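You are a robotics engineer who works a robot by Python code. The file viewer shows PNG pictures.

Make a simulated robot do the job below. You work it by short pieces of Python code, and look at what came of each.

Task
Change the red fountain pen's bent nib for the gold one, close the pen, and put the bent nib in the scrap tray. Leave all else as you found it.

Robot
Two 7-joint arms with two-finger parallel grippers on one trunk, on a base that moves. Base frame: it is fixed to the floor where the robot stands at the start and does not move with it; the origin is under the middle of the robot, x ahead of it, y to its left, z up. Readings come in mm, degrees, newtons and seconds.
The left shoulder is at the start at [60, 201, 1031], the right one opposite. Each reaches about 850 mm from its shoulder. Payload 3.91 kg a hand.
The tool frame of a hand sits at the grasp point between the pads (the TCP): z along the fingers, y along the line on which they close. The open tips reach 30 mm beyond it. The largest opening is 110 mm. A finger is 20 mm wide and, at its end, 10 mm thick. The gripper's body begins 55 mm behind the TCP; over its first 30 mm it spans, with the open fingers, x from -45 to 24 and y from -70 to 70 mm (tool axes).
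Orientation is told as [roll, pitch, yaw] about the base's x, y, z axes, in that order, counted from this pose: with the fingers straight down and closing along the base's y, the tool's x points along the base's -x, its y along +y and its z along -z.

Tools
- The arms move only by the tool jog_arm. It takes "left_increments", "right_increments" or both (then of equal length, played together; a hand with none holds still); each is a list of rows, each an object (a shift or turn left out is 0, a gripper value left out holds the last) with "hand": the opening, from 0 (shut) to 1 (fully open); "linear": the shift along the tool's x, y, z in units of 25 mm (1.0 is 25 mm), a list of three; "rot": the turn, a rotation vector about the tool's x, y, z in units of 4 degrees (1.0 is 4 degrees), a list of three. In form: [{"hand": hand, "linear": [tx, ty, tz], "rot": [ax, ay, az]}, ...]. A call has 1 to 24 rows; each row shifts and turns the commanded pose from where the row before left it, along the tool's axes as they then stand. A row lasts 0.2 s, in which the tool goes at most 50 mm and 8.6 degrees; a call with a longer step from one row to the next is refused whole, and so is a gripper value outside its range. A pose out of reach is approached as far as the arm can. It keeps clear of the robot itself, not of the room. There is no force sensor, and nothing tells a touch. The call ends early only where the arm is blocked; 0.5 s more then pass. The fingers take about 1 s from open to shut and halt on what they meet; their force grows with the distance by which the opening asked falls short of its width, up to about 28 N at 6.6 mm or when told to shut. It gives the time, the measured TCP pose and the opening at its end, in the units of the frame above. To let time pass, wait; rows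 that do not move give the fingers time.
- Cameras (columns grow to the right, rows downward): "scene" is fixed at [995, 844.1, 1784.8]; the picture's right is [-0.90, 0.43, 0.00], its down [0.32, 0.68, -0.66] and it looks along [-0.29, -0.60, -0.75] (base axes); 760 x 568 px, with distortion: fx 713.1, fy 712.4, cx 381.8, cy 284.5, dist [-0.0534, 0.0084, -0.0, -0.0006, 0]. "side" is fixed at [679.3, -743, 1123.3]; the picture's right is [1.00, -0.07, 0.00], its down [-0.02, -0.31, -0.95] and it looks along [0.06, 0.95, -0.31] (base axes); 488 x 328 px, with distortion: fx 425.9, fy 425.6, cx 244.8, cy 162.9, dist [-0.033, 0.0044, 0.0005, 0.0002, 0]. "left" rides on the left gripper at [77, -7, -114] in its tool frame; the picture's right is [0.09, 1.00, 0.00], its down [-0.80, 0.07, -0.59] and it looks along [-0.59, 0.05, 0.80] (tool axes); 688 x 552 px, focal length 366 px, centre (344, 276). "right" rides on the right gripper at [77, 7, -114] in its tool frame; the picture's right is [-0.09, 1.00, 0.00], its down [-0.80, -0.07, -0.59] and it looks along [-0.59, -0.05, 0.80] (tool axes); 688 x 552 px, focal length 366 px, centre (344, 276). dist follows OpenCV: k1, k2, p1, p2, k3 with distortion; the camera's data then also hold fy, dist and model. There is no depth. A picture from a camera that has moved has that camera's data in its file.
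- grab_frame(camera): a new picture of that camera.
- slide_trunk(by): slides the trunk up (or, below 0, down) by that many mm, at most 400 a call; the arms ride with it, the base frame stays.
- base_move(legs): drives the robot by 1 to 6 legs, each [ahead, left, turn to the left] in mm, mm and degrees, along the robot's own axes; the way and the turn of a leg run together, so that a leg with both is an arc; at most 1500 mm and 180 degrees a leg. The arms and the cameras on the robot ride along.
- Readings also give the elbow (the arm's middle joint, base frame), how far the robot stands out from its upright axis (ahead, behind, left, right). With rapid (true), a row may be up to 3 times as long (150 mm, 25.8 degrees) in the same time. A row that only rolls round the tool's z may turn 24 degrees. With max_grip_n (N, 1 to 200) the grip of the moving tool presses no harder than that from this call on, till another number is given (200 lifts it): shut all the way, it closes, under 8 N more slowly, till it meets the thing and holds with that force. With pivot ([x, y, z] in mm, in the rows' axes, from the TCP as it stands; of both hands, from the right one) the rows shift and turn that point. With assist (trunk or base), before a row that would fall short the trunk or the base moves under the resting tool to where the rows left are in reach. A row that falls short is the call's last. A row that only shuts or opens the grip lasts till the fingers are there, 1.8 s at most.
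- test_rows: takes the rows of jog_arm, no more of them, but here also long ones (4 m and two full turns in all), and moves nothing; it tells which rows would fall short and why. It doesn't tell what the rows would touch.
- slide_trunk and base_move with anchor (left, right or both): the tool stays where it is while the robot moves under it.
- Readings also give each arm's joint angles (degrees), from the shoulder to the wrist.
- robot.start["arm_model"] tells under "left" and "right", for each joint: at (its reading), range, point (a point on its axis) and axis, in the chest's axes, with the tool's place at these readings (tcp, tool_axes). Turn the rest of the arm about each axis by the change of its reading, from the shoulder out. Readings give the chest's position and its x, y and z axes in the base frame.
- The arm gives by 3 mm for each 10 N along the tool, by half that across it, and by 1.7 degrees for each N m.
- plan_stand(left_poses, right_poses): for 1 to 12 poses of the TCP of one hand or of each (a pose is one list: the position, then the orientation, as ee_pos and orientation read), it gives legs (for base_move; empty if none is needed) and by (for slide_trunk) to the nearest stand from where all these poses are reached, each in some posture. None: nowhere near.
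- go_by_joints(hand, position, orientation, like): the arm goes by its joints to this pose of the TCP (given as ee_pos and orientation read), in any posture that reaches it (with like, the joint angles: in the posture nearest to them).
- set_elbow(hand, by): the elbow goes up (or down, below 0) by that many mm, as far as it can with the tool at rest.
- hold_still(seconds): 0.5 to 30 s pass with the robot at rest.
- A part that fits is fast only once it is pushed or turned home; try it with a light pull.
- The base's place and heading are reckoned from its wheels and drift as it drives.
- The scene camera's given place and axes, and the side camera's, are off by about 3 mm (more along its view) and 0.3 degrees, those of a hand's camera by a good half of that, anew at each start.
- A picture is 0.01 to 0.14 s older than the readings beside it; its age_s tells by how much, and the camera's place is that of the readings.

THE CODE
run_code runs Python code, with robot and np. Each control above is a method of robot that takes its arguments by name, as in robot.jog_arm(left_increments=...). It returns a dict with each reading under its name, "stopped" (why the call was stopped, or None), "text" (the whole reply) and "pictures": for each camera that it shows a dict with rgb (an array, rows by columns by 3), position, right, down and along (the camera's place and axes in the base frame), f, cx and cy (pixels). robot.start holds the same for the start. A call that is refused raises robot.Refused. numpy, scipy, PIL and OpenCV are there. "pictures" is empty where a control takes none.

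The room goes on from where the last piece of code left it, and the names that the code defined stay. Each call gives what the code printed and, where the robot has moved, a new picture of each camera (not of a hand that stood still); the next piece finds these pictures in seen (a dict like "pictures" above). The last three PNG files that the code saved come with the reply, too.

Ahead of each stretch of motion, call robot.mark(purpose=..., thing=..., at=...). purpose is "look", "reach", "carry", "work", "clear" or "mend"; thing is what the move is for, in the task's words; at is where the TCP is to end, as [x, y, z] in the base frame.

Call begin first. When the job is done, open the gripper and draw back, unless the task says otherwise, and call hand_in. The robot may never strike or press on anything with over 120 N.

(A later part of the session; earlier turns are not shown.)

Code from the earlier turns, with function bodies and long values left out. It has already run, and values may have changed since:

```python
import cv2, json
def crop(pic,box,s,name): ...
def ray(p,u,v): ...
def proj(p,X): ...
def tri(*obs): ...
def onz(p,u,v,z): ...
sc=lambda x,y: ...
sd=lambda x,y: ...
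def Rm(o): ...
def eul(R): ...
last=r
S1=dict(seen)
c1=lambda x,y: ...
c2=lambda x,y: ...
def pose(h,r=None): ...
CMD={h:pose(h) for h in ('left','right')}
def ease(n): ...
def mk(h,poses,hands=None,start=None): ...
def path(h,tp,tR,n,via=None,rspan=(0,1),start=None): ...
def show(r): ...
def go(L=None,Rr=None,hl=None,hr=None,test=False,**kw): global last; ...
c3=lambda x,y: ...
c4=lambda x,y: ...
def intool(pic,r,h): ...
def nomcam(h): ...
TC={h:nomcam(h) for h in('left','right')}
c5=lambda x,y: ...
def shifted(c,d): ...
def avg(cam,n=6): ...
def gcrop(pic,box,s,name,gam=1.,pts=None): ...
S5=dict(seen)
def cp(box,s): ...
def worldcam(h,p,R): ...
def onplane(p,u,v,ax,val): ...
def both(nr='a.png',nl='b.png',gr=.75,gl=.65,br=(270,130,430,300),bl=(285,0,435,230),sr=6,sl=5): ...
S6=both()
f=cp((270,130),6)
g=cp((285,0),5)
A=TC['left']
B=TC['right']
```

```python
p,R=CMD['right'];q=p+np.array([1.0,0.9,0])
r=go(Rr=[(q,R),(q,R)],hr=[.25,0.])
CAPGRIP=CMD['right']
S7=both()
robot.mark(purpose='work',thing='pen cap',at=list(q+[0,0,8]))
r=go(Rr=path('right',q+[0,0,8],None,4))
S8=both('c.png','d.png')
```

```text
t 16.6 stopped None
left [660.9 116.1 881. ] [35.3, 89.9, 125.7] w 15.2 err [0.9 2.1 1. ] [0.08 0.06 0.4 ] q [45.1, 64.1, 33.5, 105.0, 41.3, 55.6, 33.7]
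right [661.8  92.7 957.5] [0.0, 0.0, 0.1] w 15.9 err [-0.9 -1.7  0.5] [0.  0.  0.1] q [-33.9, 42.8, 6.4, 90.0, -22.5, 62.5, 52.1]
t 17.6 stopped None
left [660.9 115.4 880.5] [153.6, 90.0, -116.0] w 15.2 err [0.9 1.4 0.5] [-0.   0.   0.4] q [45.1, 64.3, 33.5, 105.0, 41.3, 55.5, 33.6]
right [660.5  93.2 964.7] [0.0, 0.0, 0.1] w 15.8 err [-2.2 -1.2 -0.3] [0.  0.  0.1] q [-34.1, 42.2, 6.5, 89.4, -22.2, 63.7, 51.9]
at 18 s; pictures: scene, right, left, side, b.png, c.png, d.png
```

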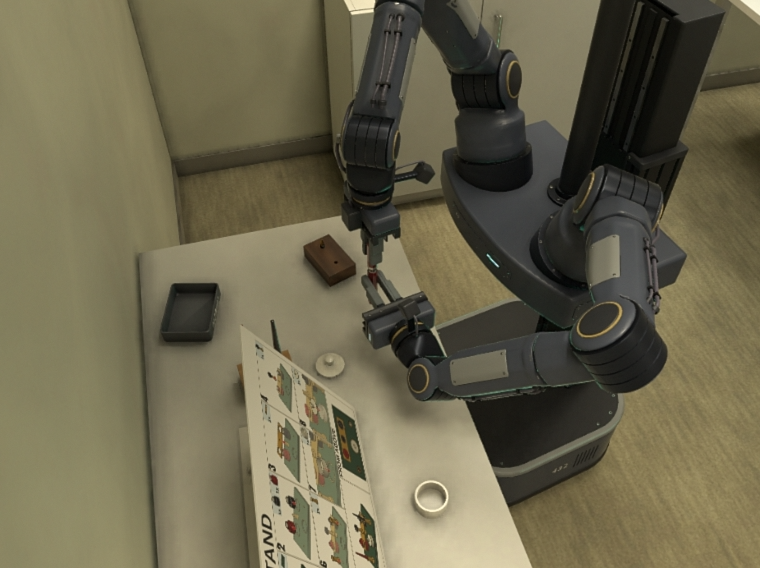

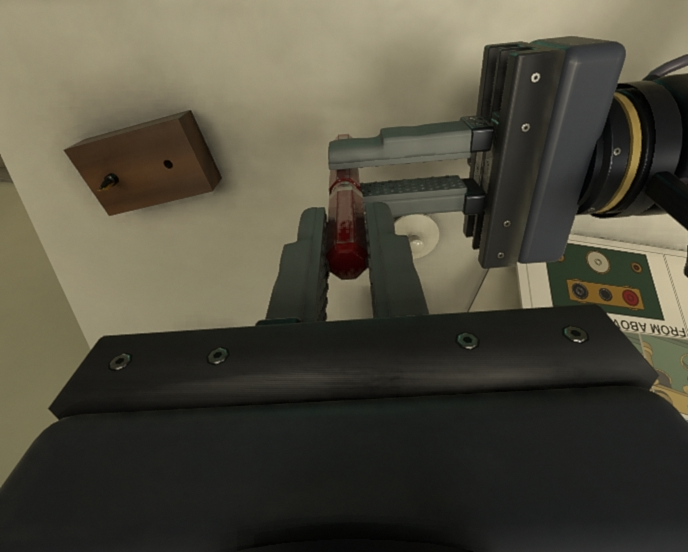

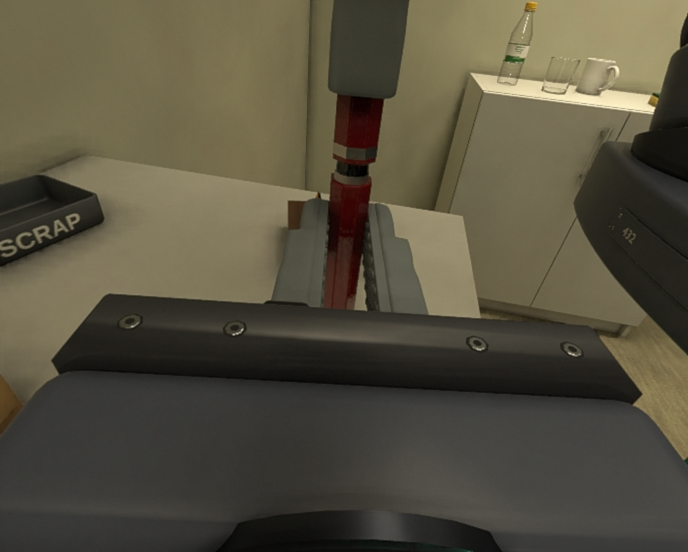

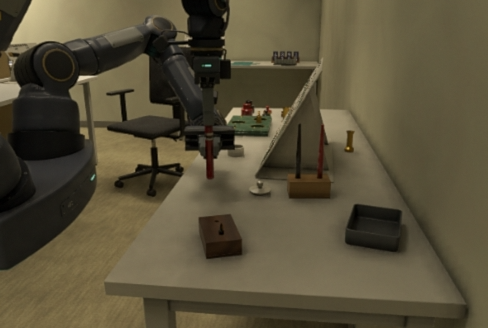

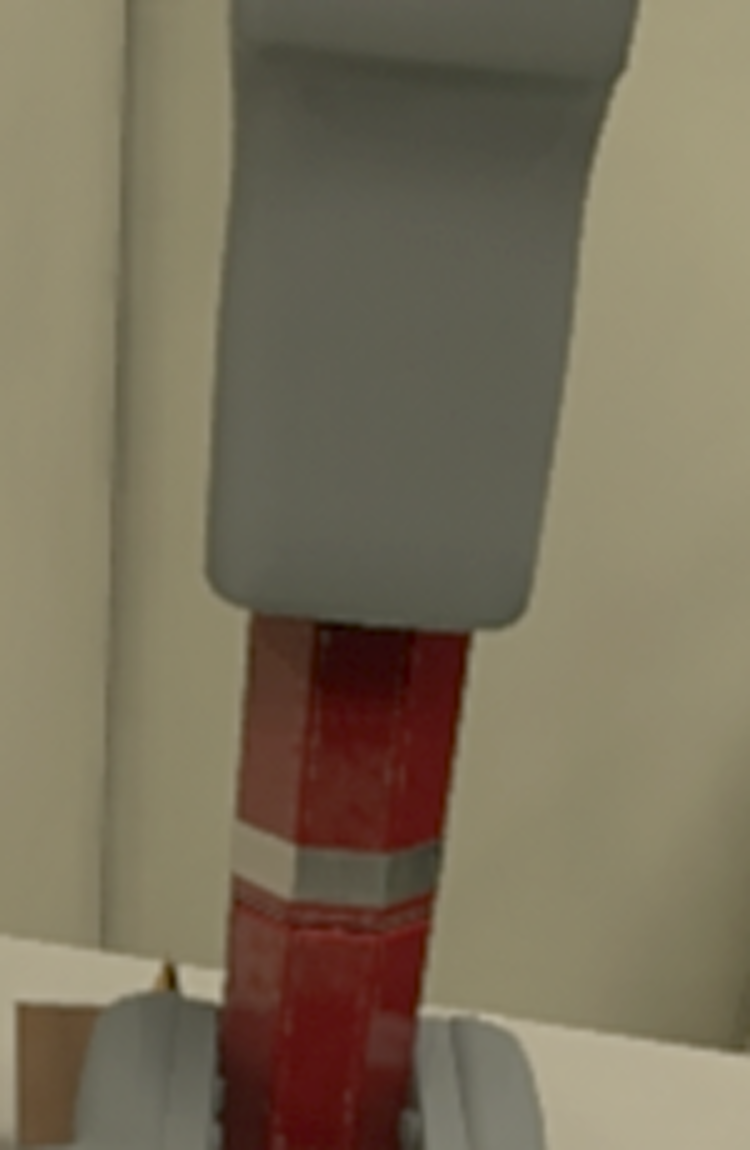

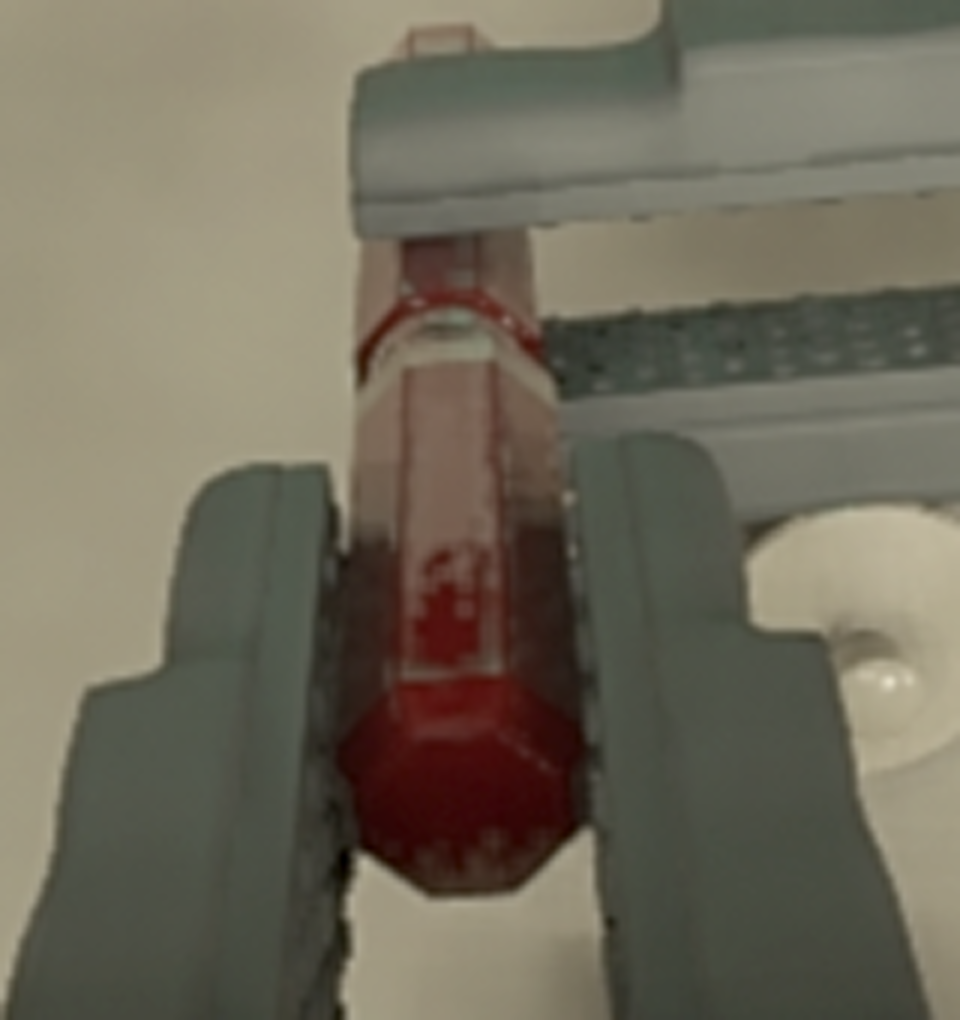

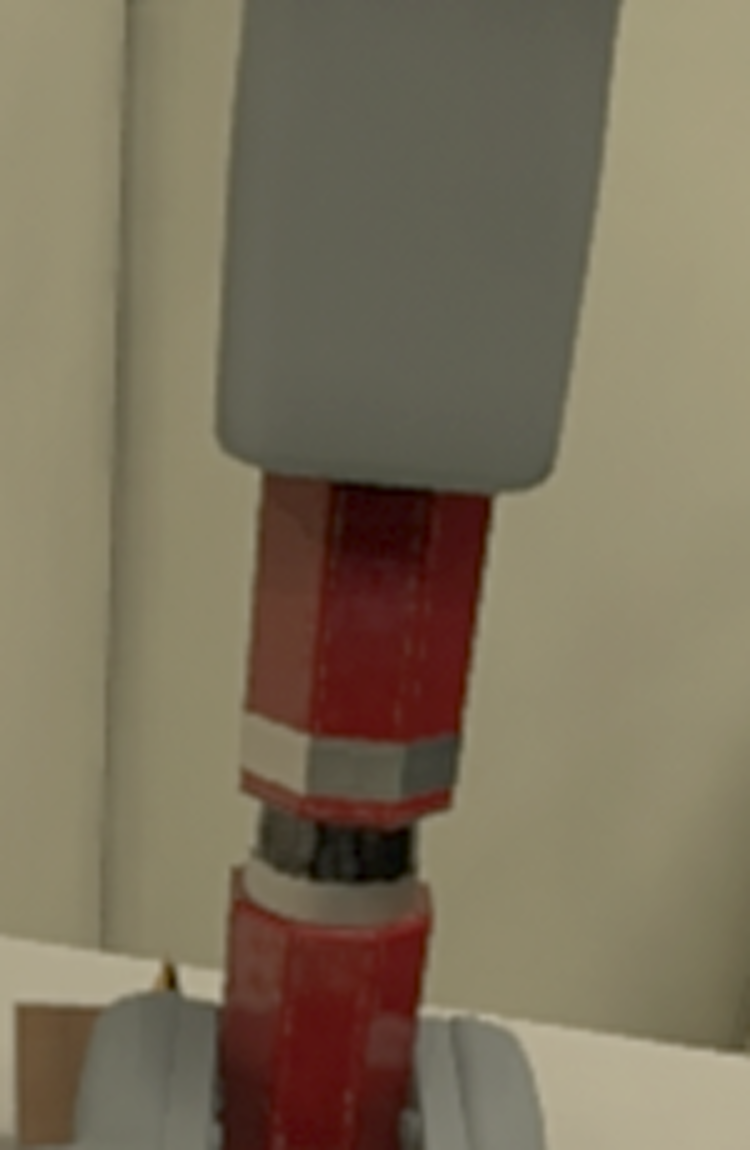

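```python
p,R=CMD['right']
CAPSPOT=np.array([770.,-10,810])
robot.mark(purpose='carry',thing='pen cap',at=list(CAPSPOT))
up=path('right',p+[0,0,54],None,6)
tr=path('right',CAPSPOT+[0,0,6],None,14,via=[[690,62,1022],[755,0,965],[770,-10,870]],start=up[-1])
r=go(Rr=up+tr)
S9=both(bl=(300,30,410,210),sl=6);R9=last
```

```text
t 22.0 stopped None
left [660.6 113.4 878.9] [10.4, 89.9, 100.8] w 15.2 err [ 0.6 -0.6 -1.1] [0.1  0.02 0.4 ] q [45.1, 64.2, 33.5, 105.1, 41.3, 55.4, 33.5]
right [766.8 -10.4 814.6] [0.0, 0.0, 0.0] w 15.8 err [-3.2 -0.4 -1.4] [0. 0. 0.] q [-15.6, 57.9, 1.5, 82.4, -27.5, 49.1, 36.3]
at 22 s; pictures: scene, right, left, side, a.png, b.png
```

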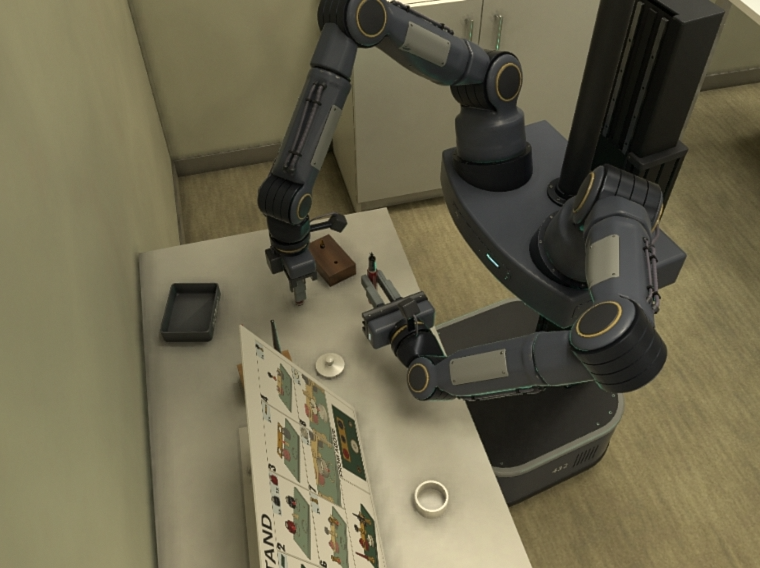

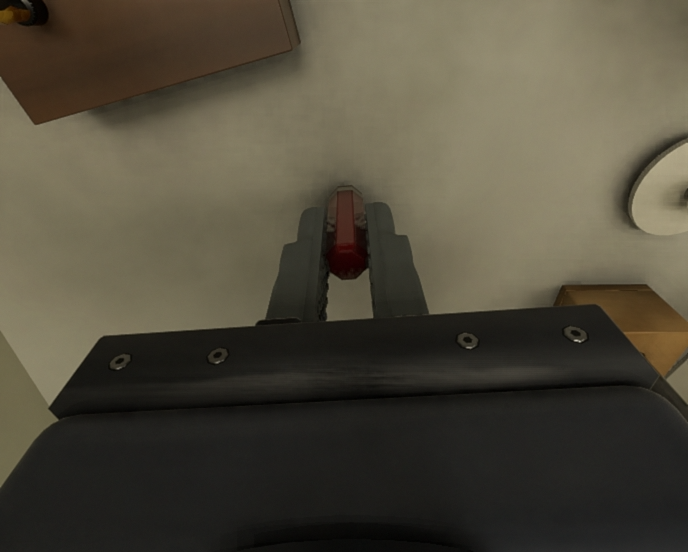

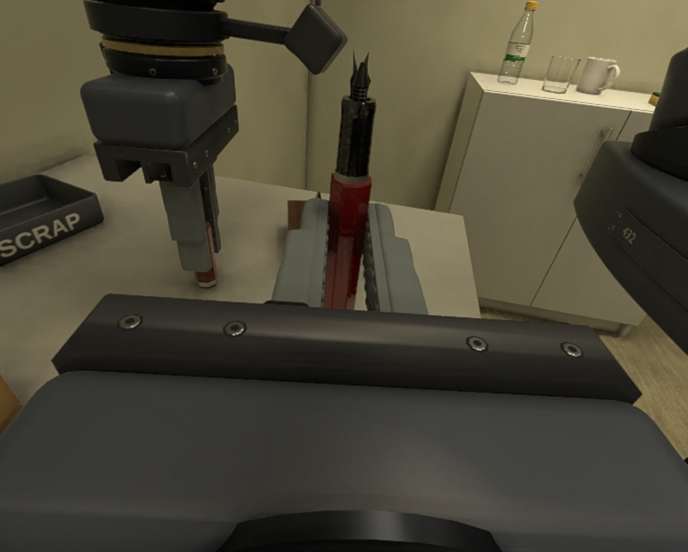

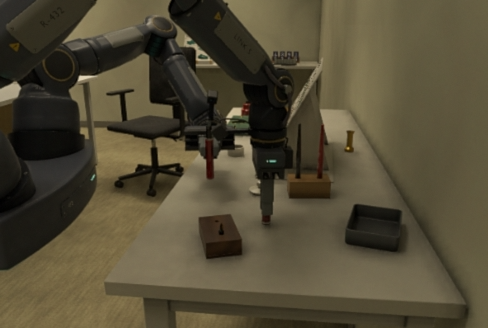

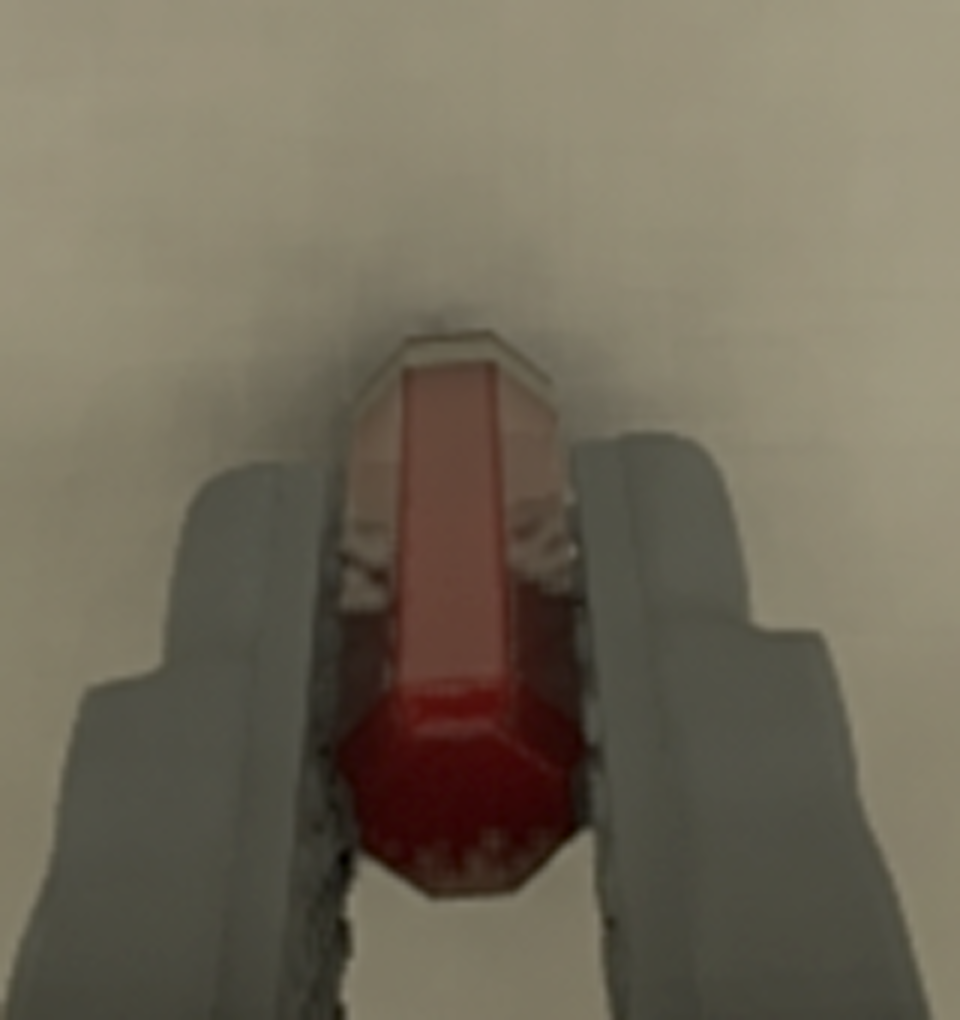

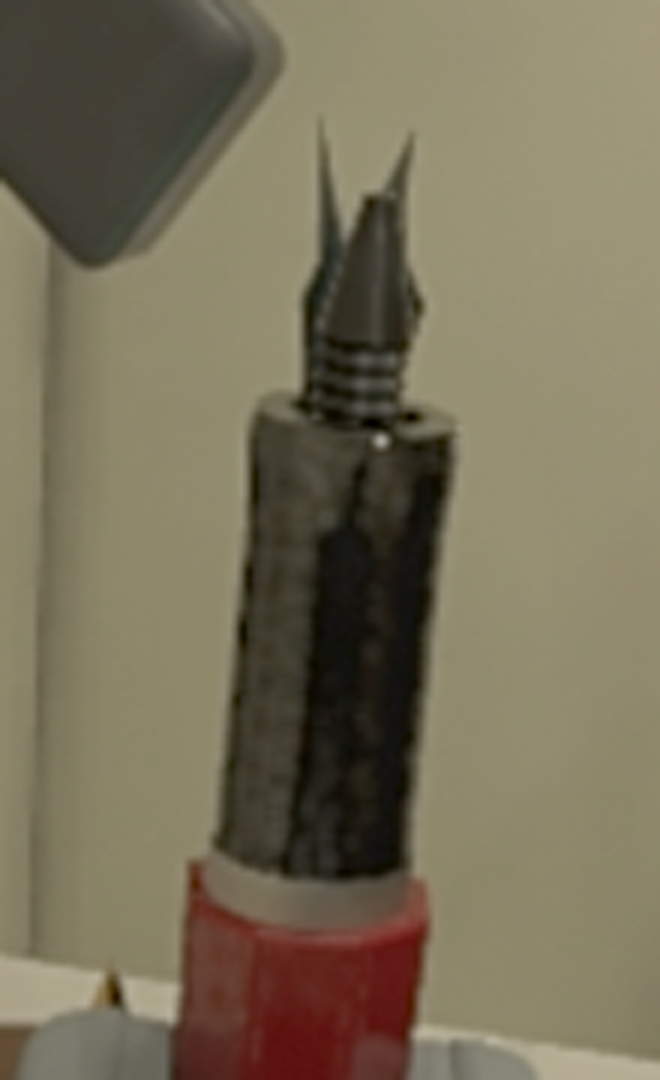

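```python
L9=avg('left',12);Rr9=avg('right',12)
gcrop(L9,(330,40,390,140),12,'a.png',.5)
gcrop(Rr9,(0,0,80,50),12,'b.png',.5)
gcrop(Rr9,(0,0,320,140),4,'c.png',.7)
c6=lambda x,y:(S5['right'],95+x/7-.5,90+y/7-.5)
print('far right top corner',tri(c1(967,580),c6(963,568),(Rr9,292,49.5)))
print('far left top corner',tri(c1(289,744),c6(329,731),(Rr9,35.5,124.5)))
print('far right bottom corner',tri(c1(985,502),c6(1013,495),(Rr9,300,42)))
```

```text
far right top corner (array([699.9, -22.1, 788.7]), [0.5, 0.5, 0.1])
far left top corner (array([ 715. , -119.4,  789.5]), [0.6, 0.8, 0.3])
far right bottom corner (array([699.9, -22.1, 759.4]), [0.3, 0.5, 0.3])
at 22 s; pictures: a.png, b.png, c.png
```

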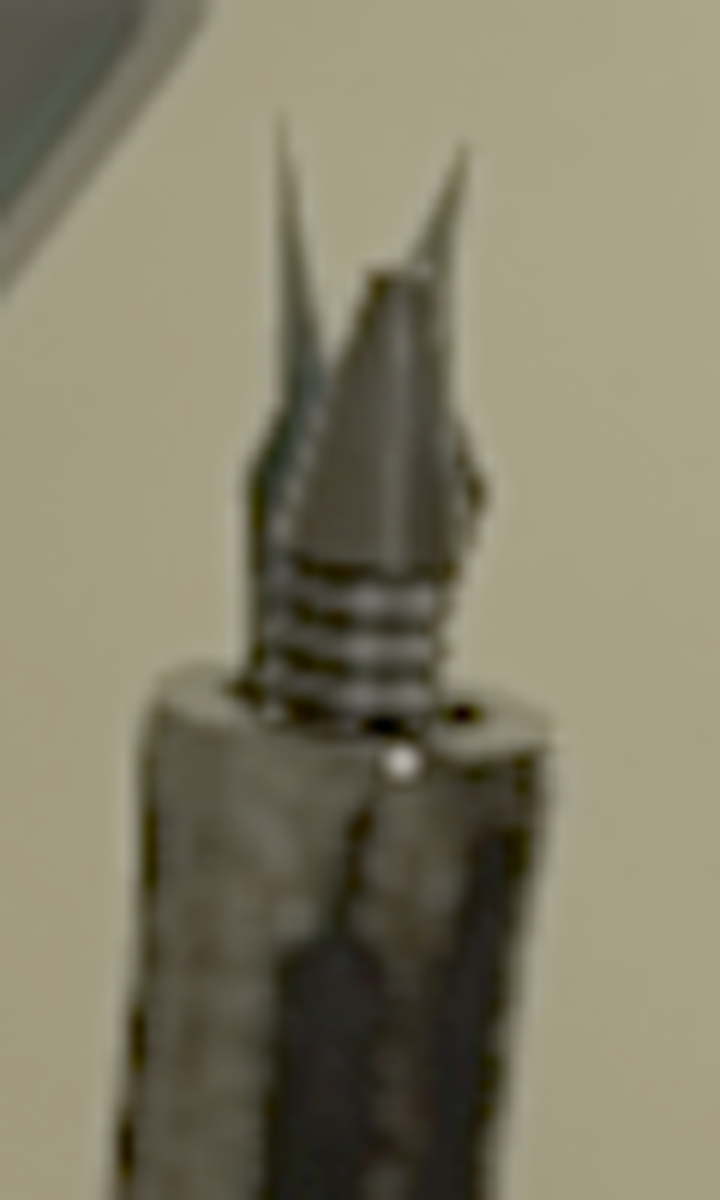

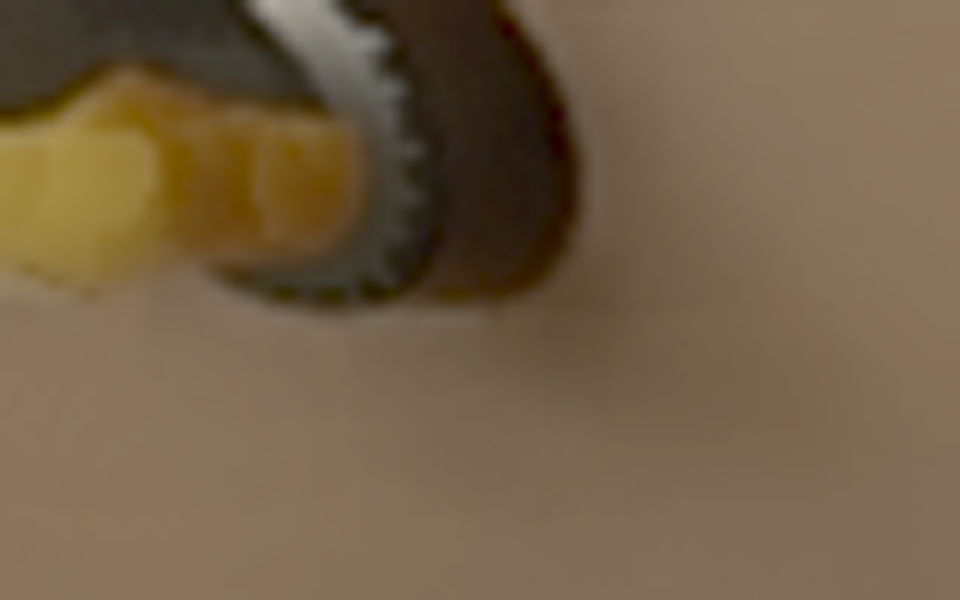

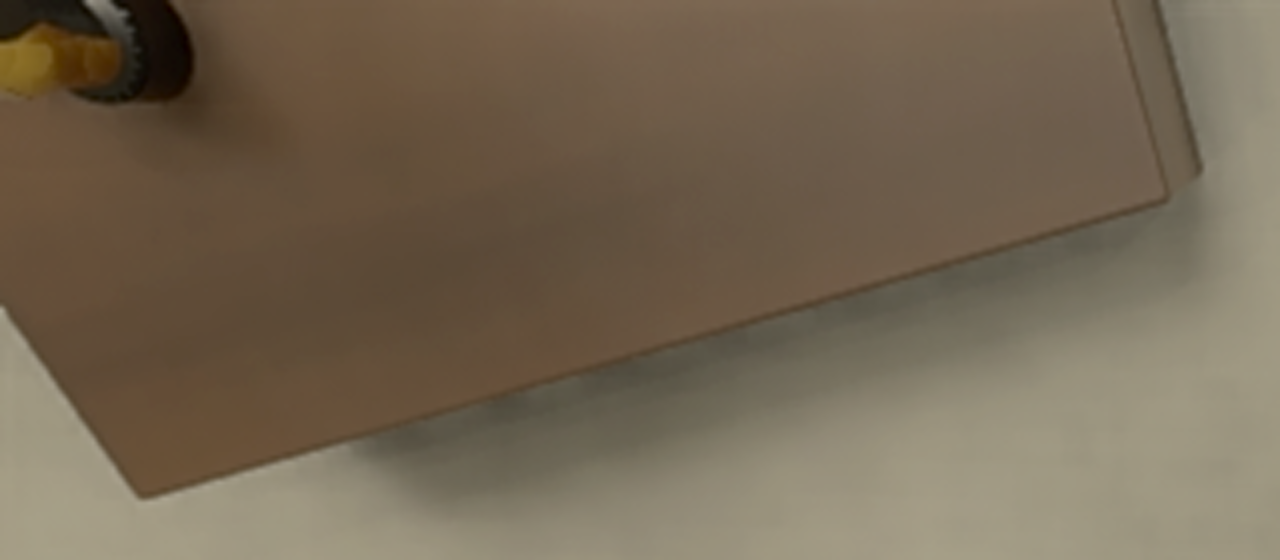

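```python
p,R=CMD['right']
robot.mark(purpose='carry',thing='pen cap',at=[770,-10,811.5])
r=go(Rr=path('right',[770,-10,811.6],None,3))
S10=both(bl=(150,190,260,310),sl=8)
```

```text
t 22.7 stopped None
left [660.4 113.4 879. ] [-5.6, 89.9, 84.6] w 15.2 err [ 0.4 -0.6 -1. ] [ 0.1  -0.01  0.2 ] q [45.1, 64.2, 33.5, 105.1, 41.3, 55.4, 33.6]
right [767.2  -9.7 815.2] [0.1, 0.0, 0.1] w 15.8 err [-2.8  0.3  3.6] [0.1 0.  0.1] q [-15.5, 58.3, 1.5, 81.9, -27.5, 49.1, 36.1]
at 23 s; pictures: scene, left, side, a.png, b.png
```

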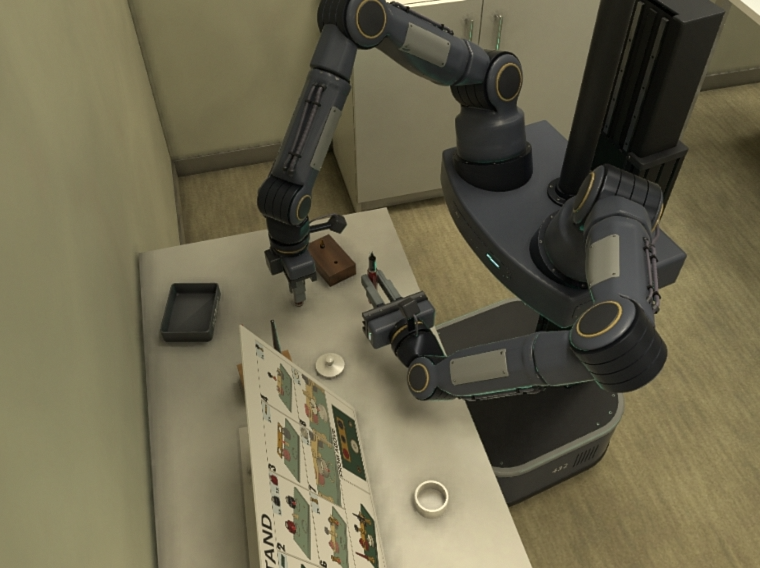

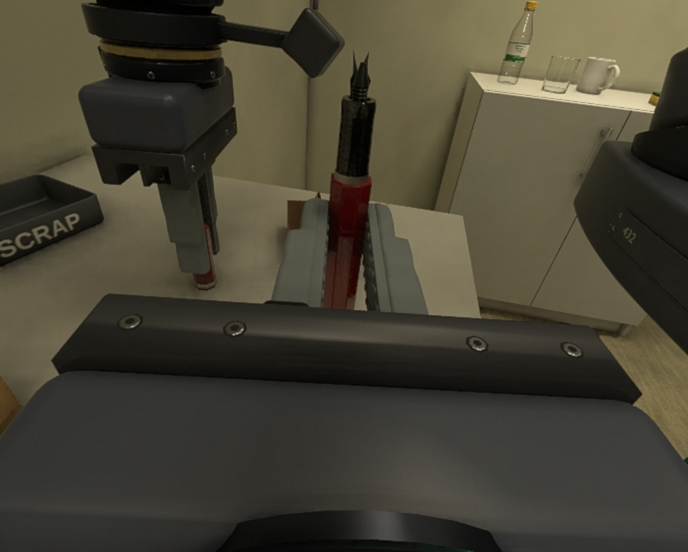

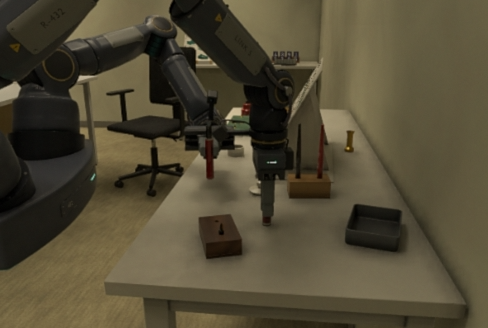

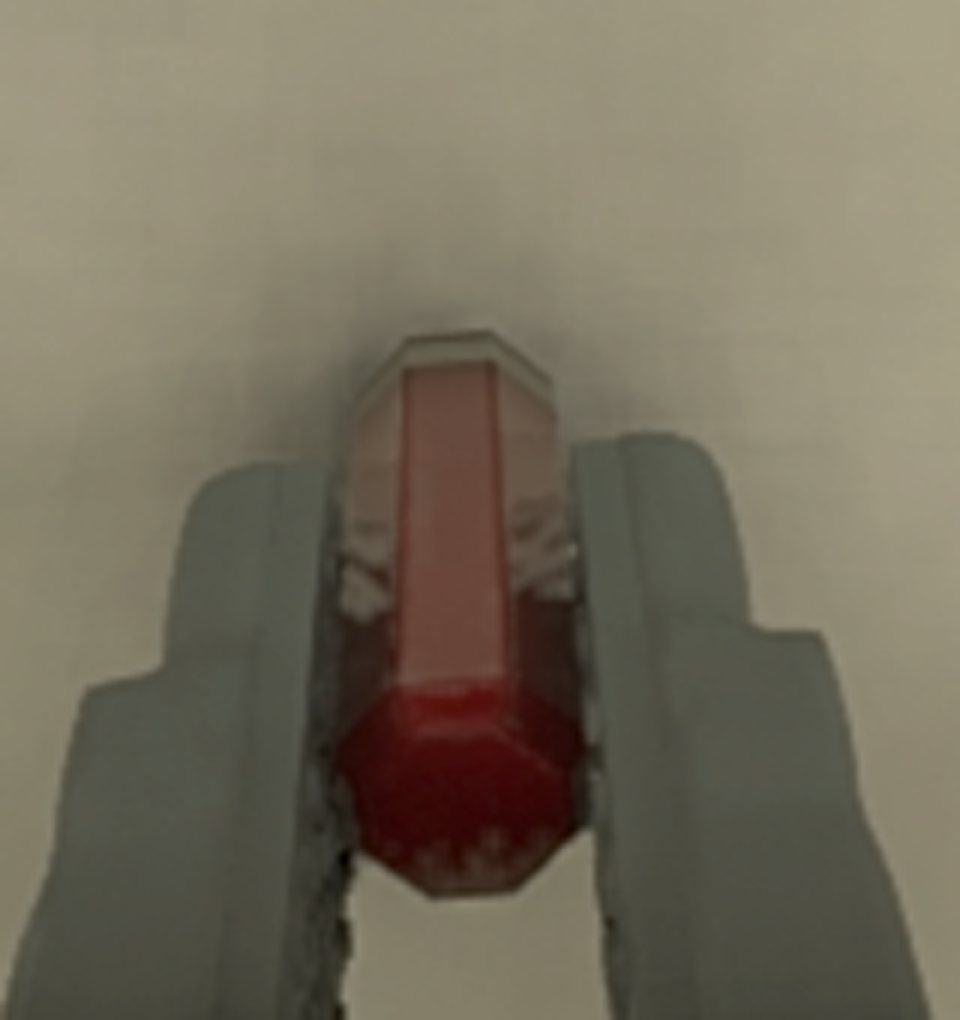

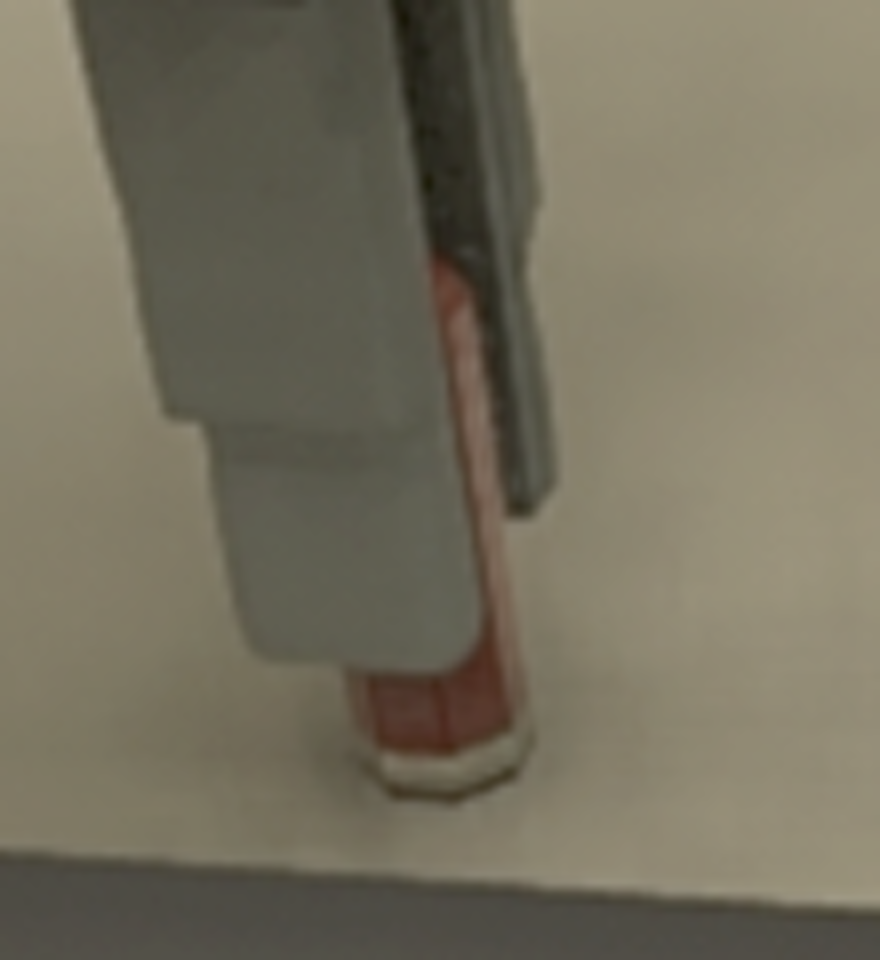

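```python
print(S9['right']['poss'],S10['right']['poss'],S9['left']['poss'][0],S10['left']['poss'][0])
def track(a,b,box,mode=cv2.MOTION_TRANSLATION,init=(0,0)):
    ga=cv2.cvtColor(a['rgb'],cv2.COLOR_RGB2GRAY).astype(np.float32);gb=cv2.cvtColor(b['rgb'],cv2.COLOR_RGB2GRAY).astype(np.float32)
    t=ga[box[1]:box[3],box[0]:box[2]];M=np.array([[1,0,box[0]+init[0]],[0,1,box[1]+init[1]]],np.float32)
    cc,M=cv2.findTransformECC(t,gb,M,mode,(3,200,1e-6),None,3)
    return np.round([M[0,2]-box[0],M[1,2]-box[1],cc],2)
print('cap',track(S9['left'],S10['left'],(190,265,222,292)))
print('screw',track(S9['left'],S10['left'],(140,55,170,82),init=(-2,3)))
print('tray',track(S9['left'],S10['left'],(20,205,100,250)))
print('block corner',track(S9['right'],S10['right'],(15,100,60,135)),track(S9['right'],S10['right'],(275,25,310,60)),track(S9['right'],S10['right'],(620,170,660,240)))
Lc=S9['left'];print(proj(Lc,[767,-2,762]),proj(Lc,[767,-2,758]),proj(Lc,[769,-2,762]))
Rc=S9['right']
for X in ([715,-119.4,789.5],[699.9,-22.1,788.7]):print(proj(Rc,np.array(X)+[0,0,4])-proj(Rc,X),proj(Rc,np.array(X)+[-1,0,0])-proj(Rc,X))
```

```text
[[689.9  -3.8 930.2]
 [689.9  -3.8 930.2]
 [689.9  -3.8 930.2]
 [689.9  -3.8 930.2]] [[691.6  -3.6 927.7]
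 [691.6  -3.6 927.7]
 [691.6  -3.6 927.7]
 [691.6  -3.6 927.7]] [665.3 229.6 957.2] [665.  229.7 957.3]
cap [-1.44  1.34  0.96]
screw [-2.32  3.8   0.93]
tray [-0.18  0.15  1.  ]
block corner [-5.69 -2.13  1.  ] [-1.61 -3.24  0.99] [ 2.14 -0.33  1.  ]
[200.490685   289.09320064] [201.19504543 292.89354508] [197.99593166 288.91031422]
[-7.58328834  2.90725726] [-1.59635901 -2.86606391]
[-1.44181023  1.18747664] [-0.51590134 -3.55192692]
at 23 s; pictures: none, as the robot has not moved
```

```python
p,R=CMD['right']
r=go(Rr=path('right',p+[0,0,-1.5],None,2))
S11=both(bl=(150,190,260,310),sl=8)
print('cap',track(S10['left'],S11['left'],(190,265,222,292)))
print('screw',track(S10['left'],S11['left'],(138,58,168,85)))
print('block corner',track(S10['right'],S11['right'],(10,100,55,135)),track(S10['right'],S11['right'],(275,25,310,60)),track(S10['right'],S11['right'],(620,170,660,240)))
print(S11['right']['position'])
```

```text
t 23.3 stopped None
left [660.2 113.4 879. ] [-11.3, 89.9, 79.0] w 15.2 err [ 0.2 -0.6 -1. ] [ 0.1  -0.02  0.3 ] q [45.0, 64.3, 33.5, 105.0, 41.3, 55.4, 33.6]
right [767.2  -9.7 815.2] [0.1, 0.0, 0.1] w 15.8 err [-2.8  0.3  5.1] [0.1 0.  0.1] q [-15.5, 58.3, 1.5, 81.8, -27.5, 49.2, 36.0]
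cap [-0.14  0.06  1.  ]
screw [-0.07  0.03  0.98]
block corner [-0.18 -0.2   1.  ] [ 0.07 -0.25  1.  ] [-0.05 -0.09  1.  ]
[691.8  -3.6 927.7]
at 23 s; pictures: scene, left, side, a.png, b.png
```

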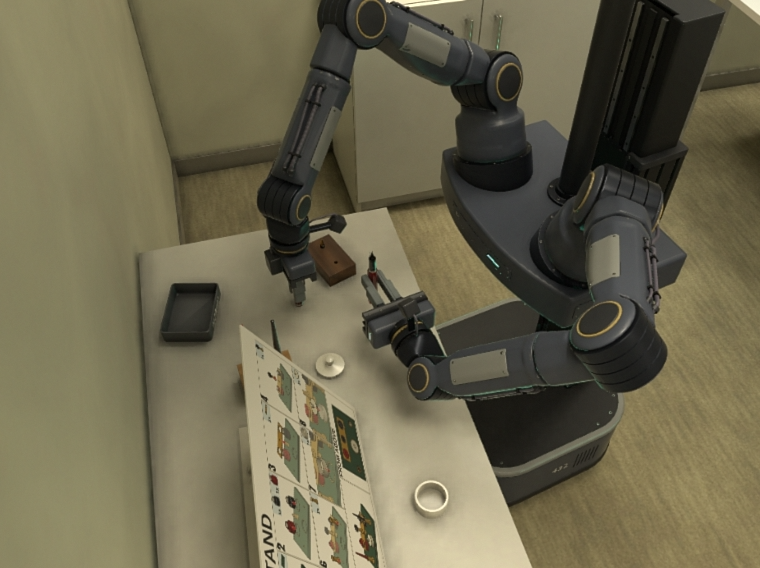

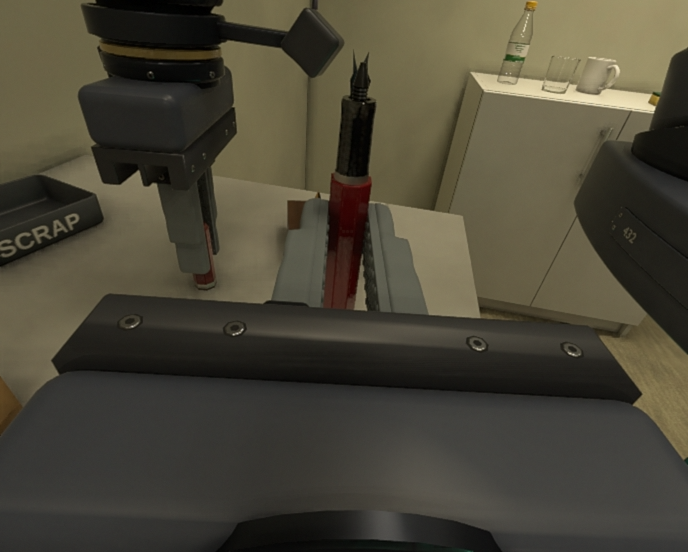

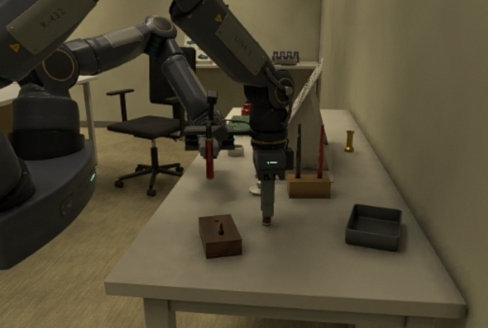

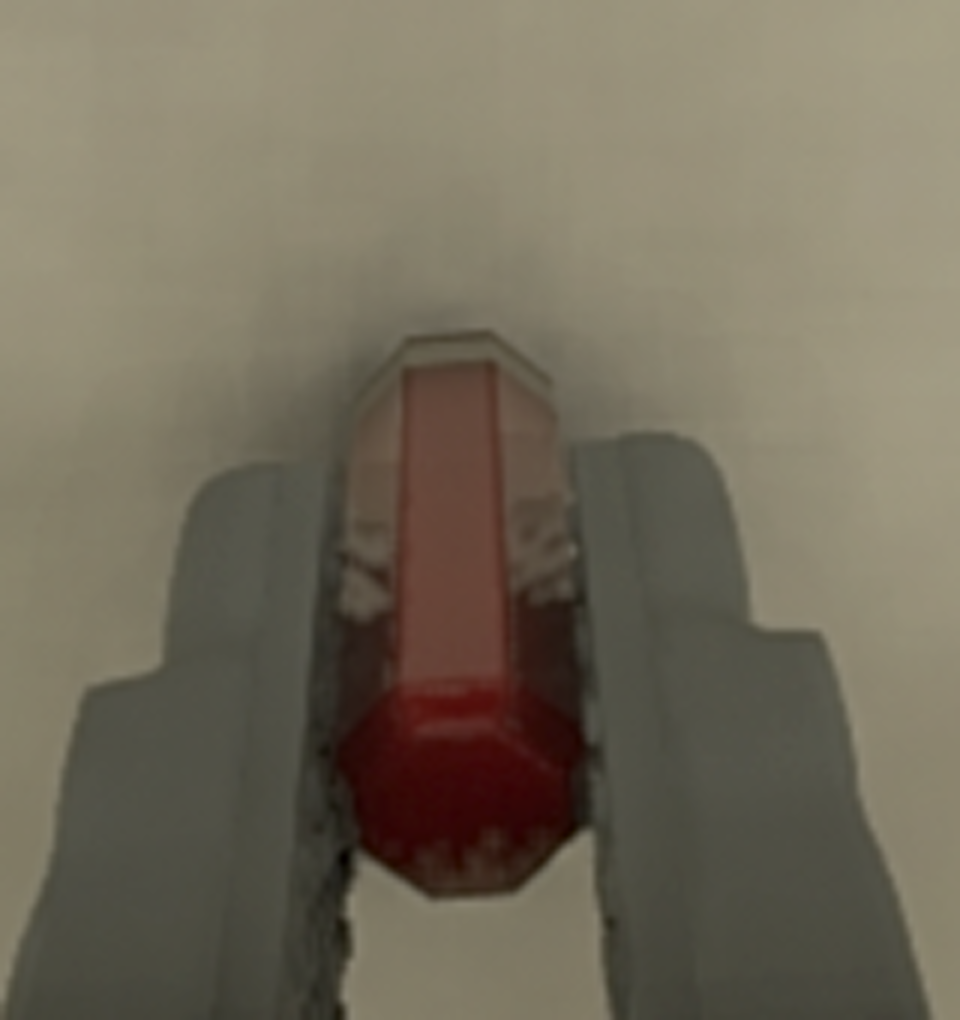

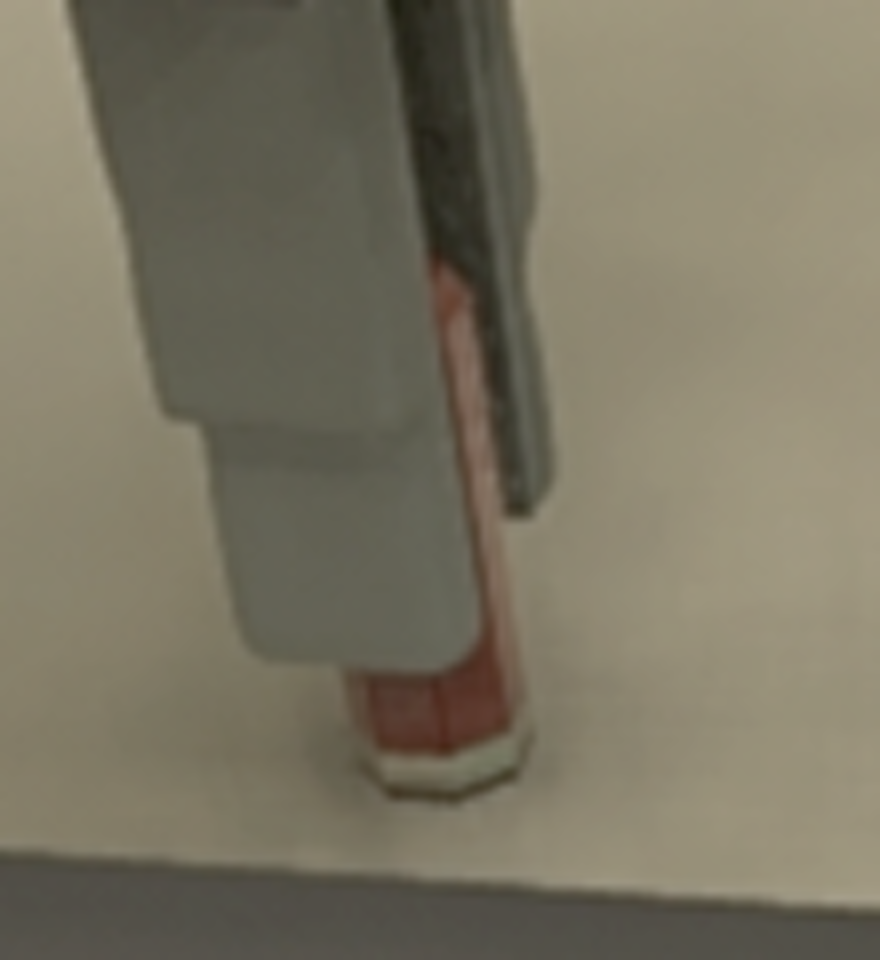

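```python
g=cp((330,40),12);A=TC['left']
for nm,q in dict(topL=(150,690),topR=(552,733),tineL=(281,110),tineR=(467,140),feedtip=(400,268),shL=(245,480),shR=(490,495),stemL=(247,660),stemR=(440,690),lowL=(113,1190),lowR=(497,1190),mid=(340,935)).items(): print(nm,onz(A,*g(*q),23))
f=cp((0,0),12)
print('collar far-right bottom',onz(Rr9,*f(582,180),789),onz(Rr9,*f(480,303),789))
for z in (794,795,796,797,798):
    print(z,onz(Rr9,*f(445,180),z),onz(Rr9,*f(340,308),z))
def circ(c,r,z,n=24): return [[c[0]+r*np.cos(t),c[1]+r*np.sin(t),z] for t in np.arange(n)*2*np.pi/n]
N0=np.array([682.3,-100.4])
for nm,pic,box in(('a.png',S1['right'],(155,155,195,195)),('b.png',S6['right'],(85,165,125,205)),('c.png',Rr9,(0,0,60,40))):
    gcrop(pic,box,22,nm,.5,proj(pic,circ(N0,5.5,789)+circ(N0,5.5,796)))
```

```text
topL [52.1 -5.3 23. ]
topR [52.   6.3 23. ]
tineL [66.4 -3.  23. ]
tineR [66.1  2.  23. ]
feedtip [63.   0.6 23. ]
shL [57.6 -3.1 23. ]
shR [57.8  3.7 23. ]
stemL [53.1 -2.6 23. ]
stemR [52.8  2.9 23. ]
lowL [38.2 -5.2 23. ]
lowR [39.2  6.4 23. ]
mid [46.   0.8 23. ]
collar far-right bottom [683.9 -96.9 789. ] [ 686.2 -101.1  789. ]
794 [683.9 -97.1 794. ] [ 686.2 -101.3  794. ]
795 [683.9 -96.4 795. ] [ 686.2 -100.6  795. ]
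796 [683.9 -95.7 796. ] [686.2 -99.9 796. ]
797 [684. -95. 797.] [686.3 -99.2 797. ]
798 [684.  -94.3 798. ] [686.3 -98.4 798. ]
at 23 s; pictures: a.png, b.png, c.png
```

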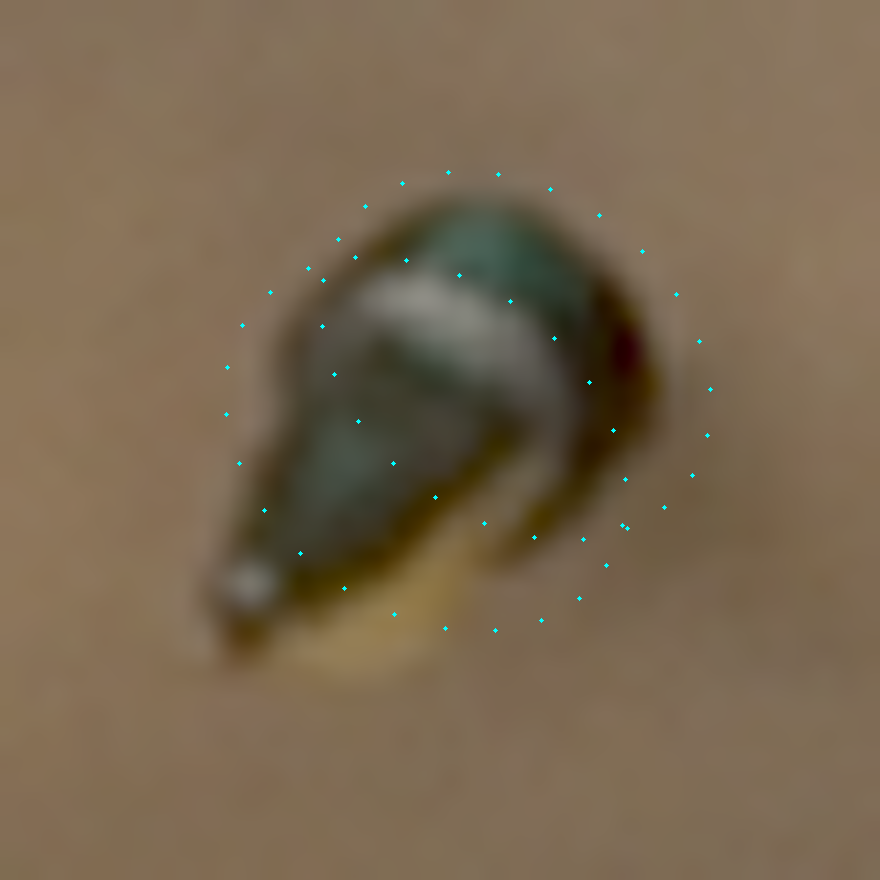

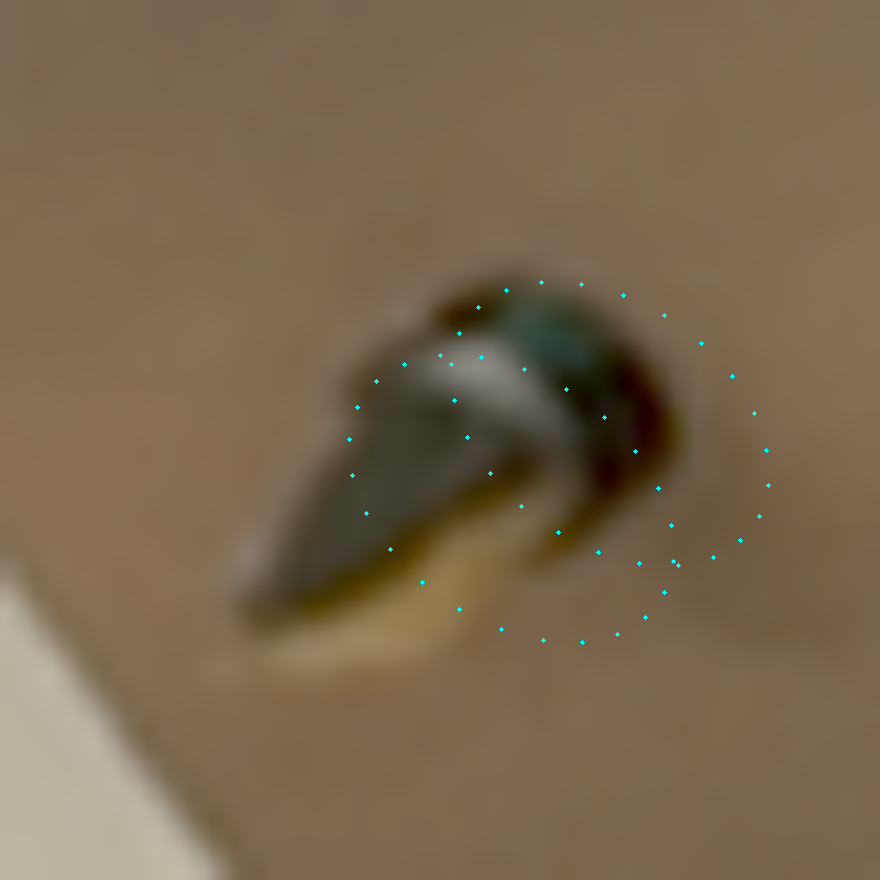

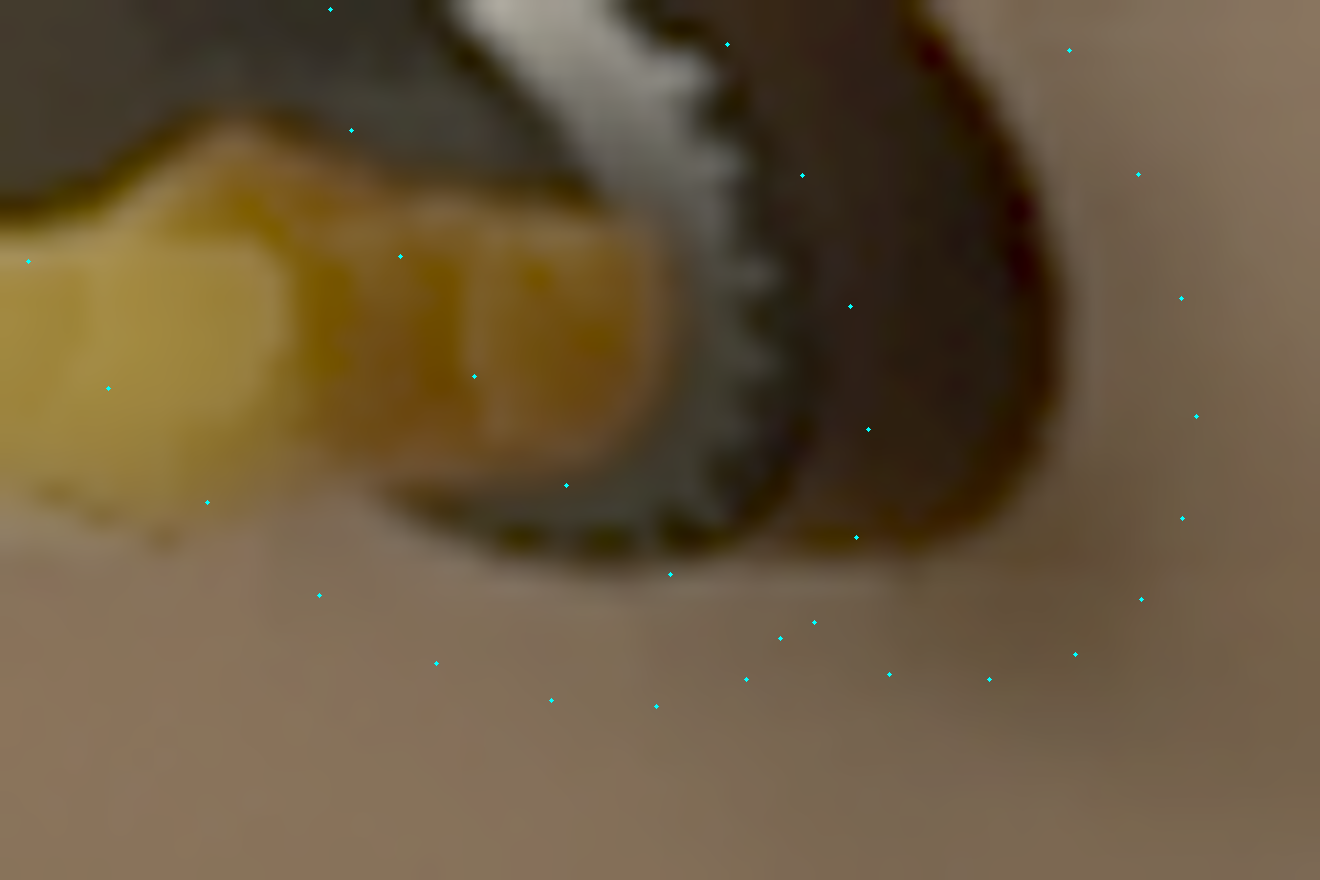

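```python
p,R=CMD['right']
robot.mark(purpose='clear',thing='pen cap',at=[770,-10,870])
q=np.array([770,-10,813.3])
r=go(Rr=[(q,R),(q,R),(q,R)],hr=[0.,.27,.27])
CAPSET=(q,R)
S12=both(bl=(150,190,260,310),sl=8)
```

```text
t 24.2 stopped None
left [660.6 113.5 879.1] [1.9, 90.0, 92.3] w 15.2 err [ 0.6 -0.5 -0.9] [0.  0.  0.4] q [45.1, 64.2, 33.5, 105.1, 41.3, 55.4, 33.6]
right [768.9  -9.5 813.8] [-0.2, 0.2, 0.3] w 29.8 err [-1.1  0.5  0.5] [-0.2  0.2  0.3] q [-15.5, 58.4, 1.5, 81.7, -27.4, 49.3, 36.0]
at 24 s; pictures: scene, right, left, side, a.png, b.png
```

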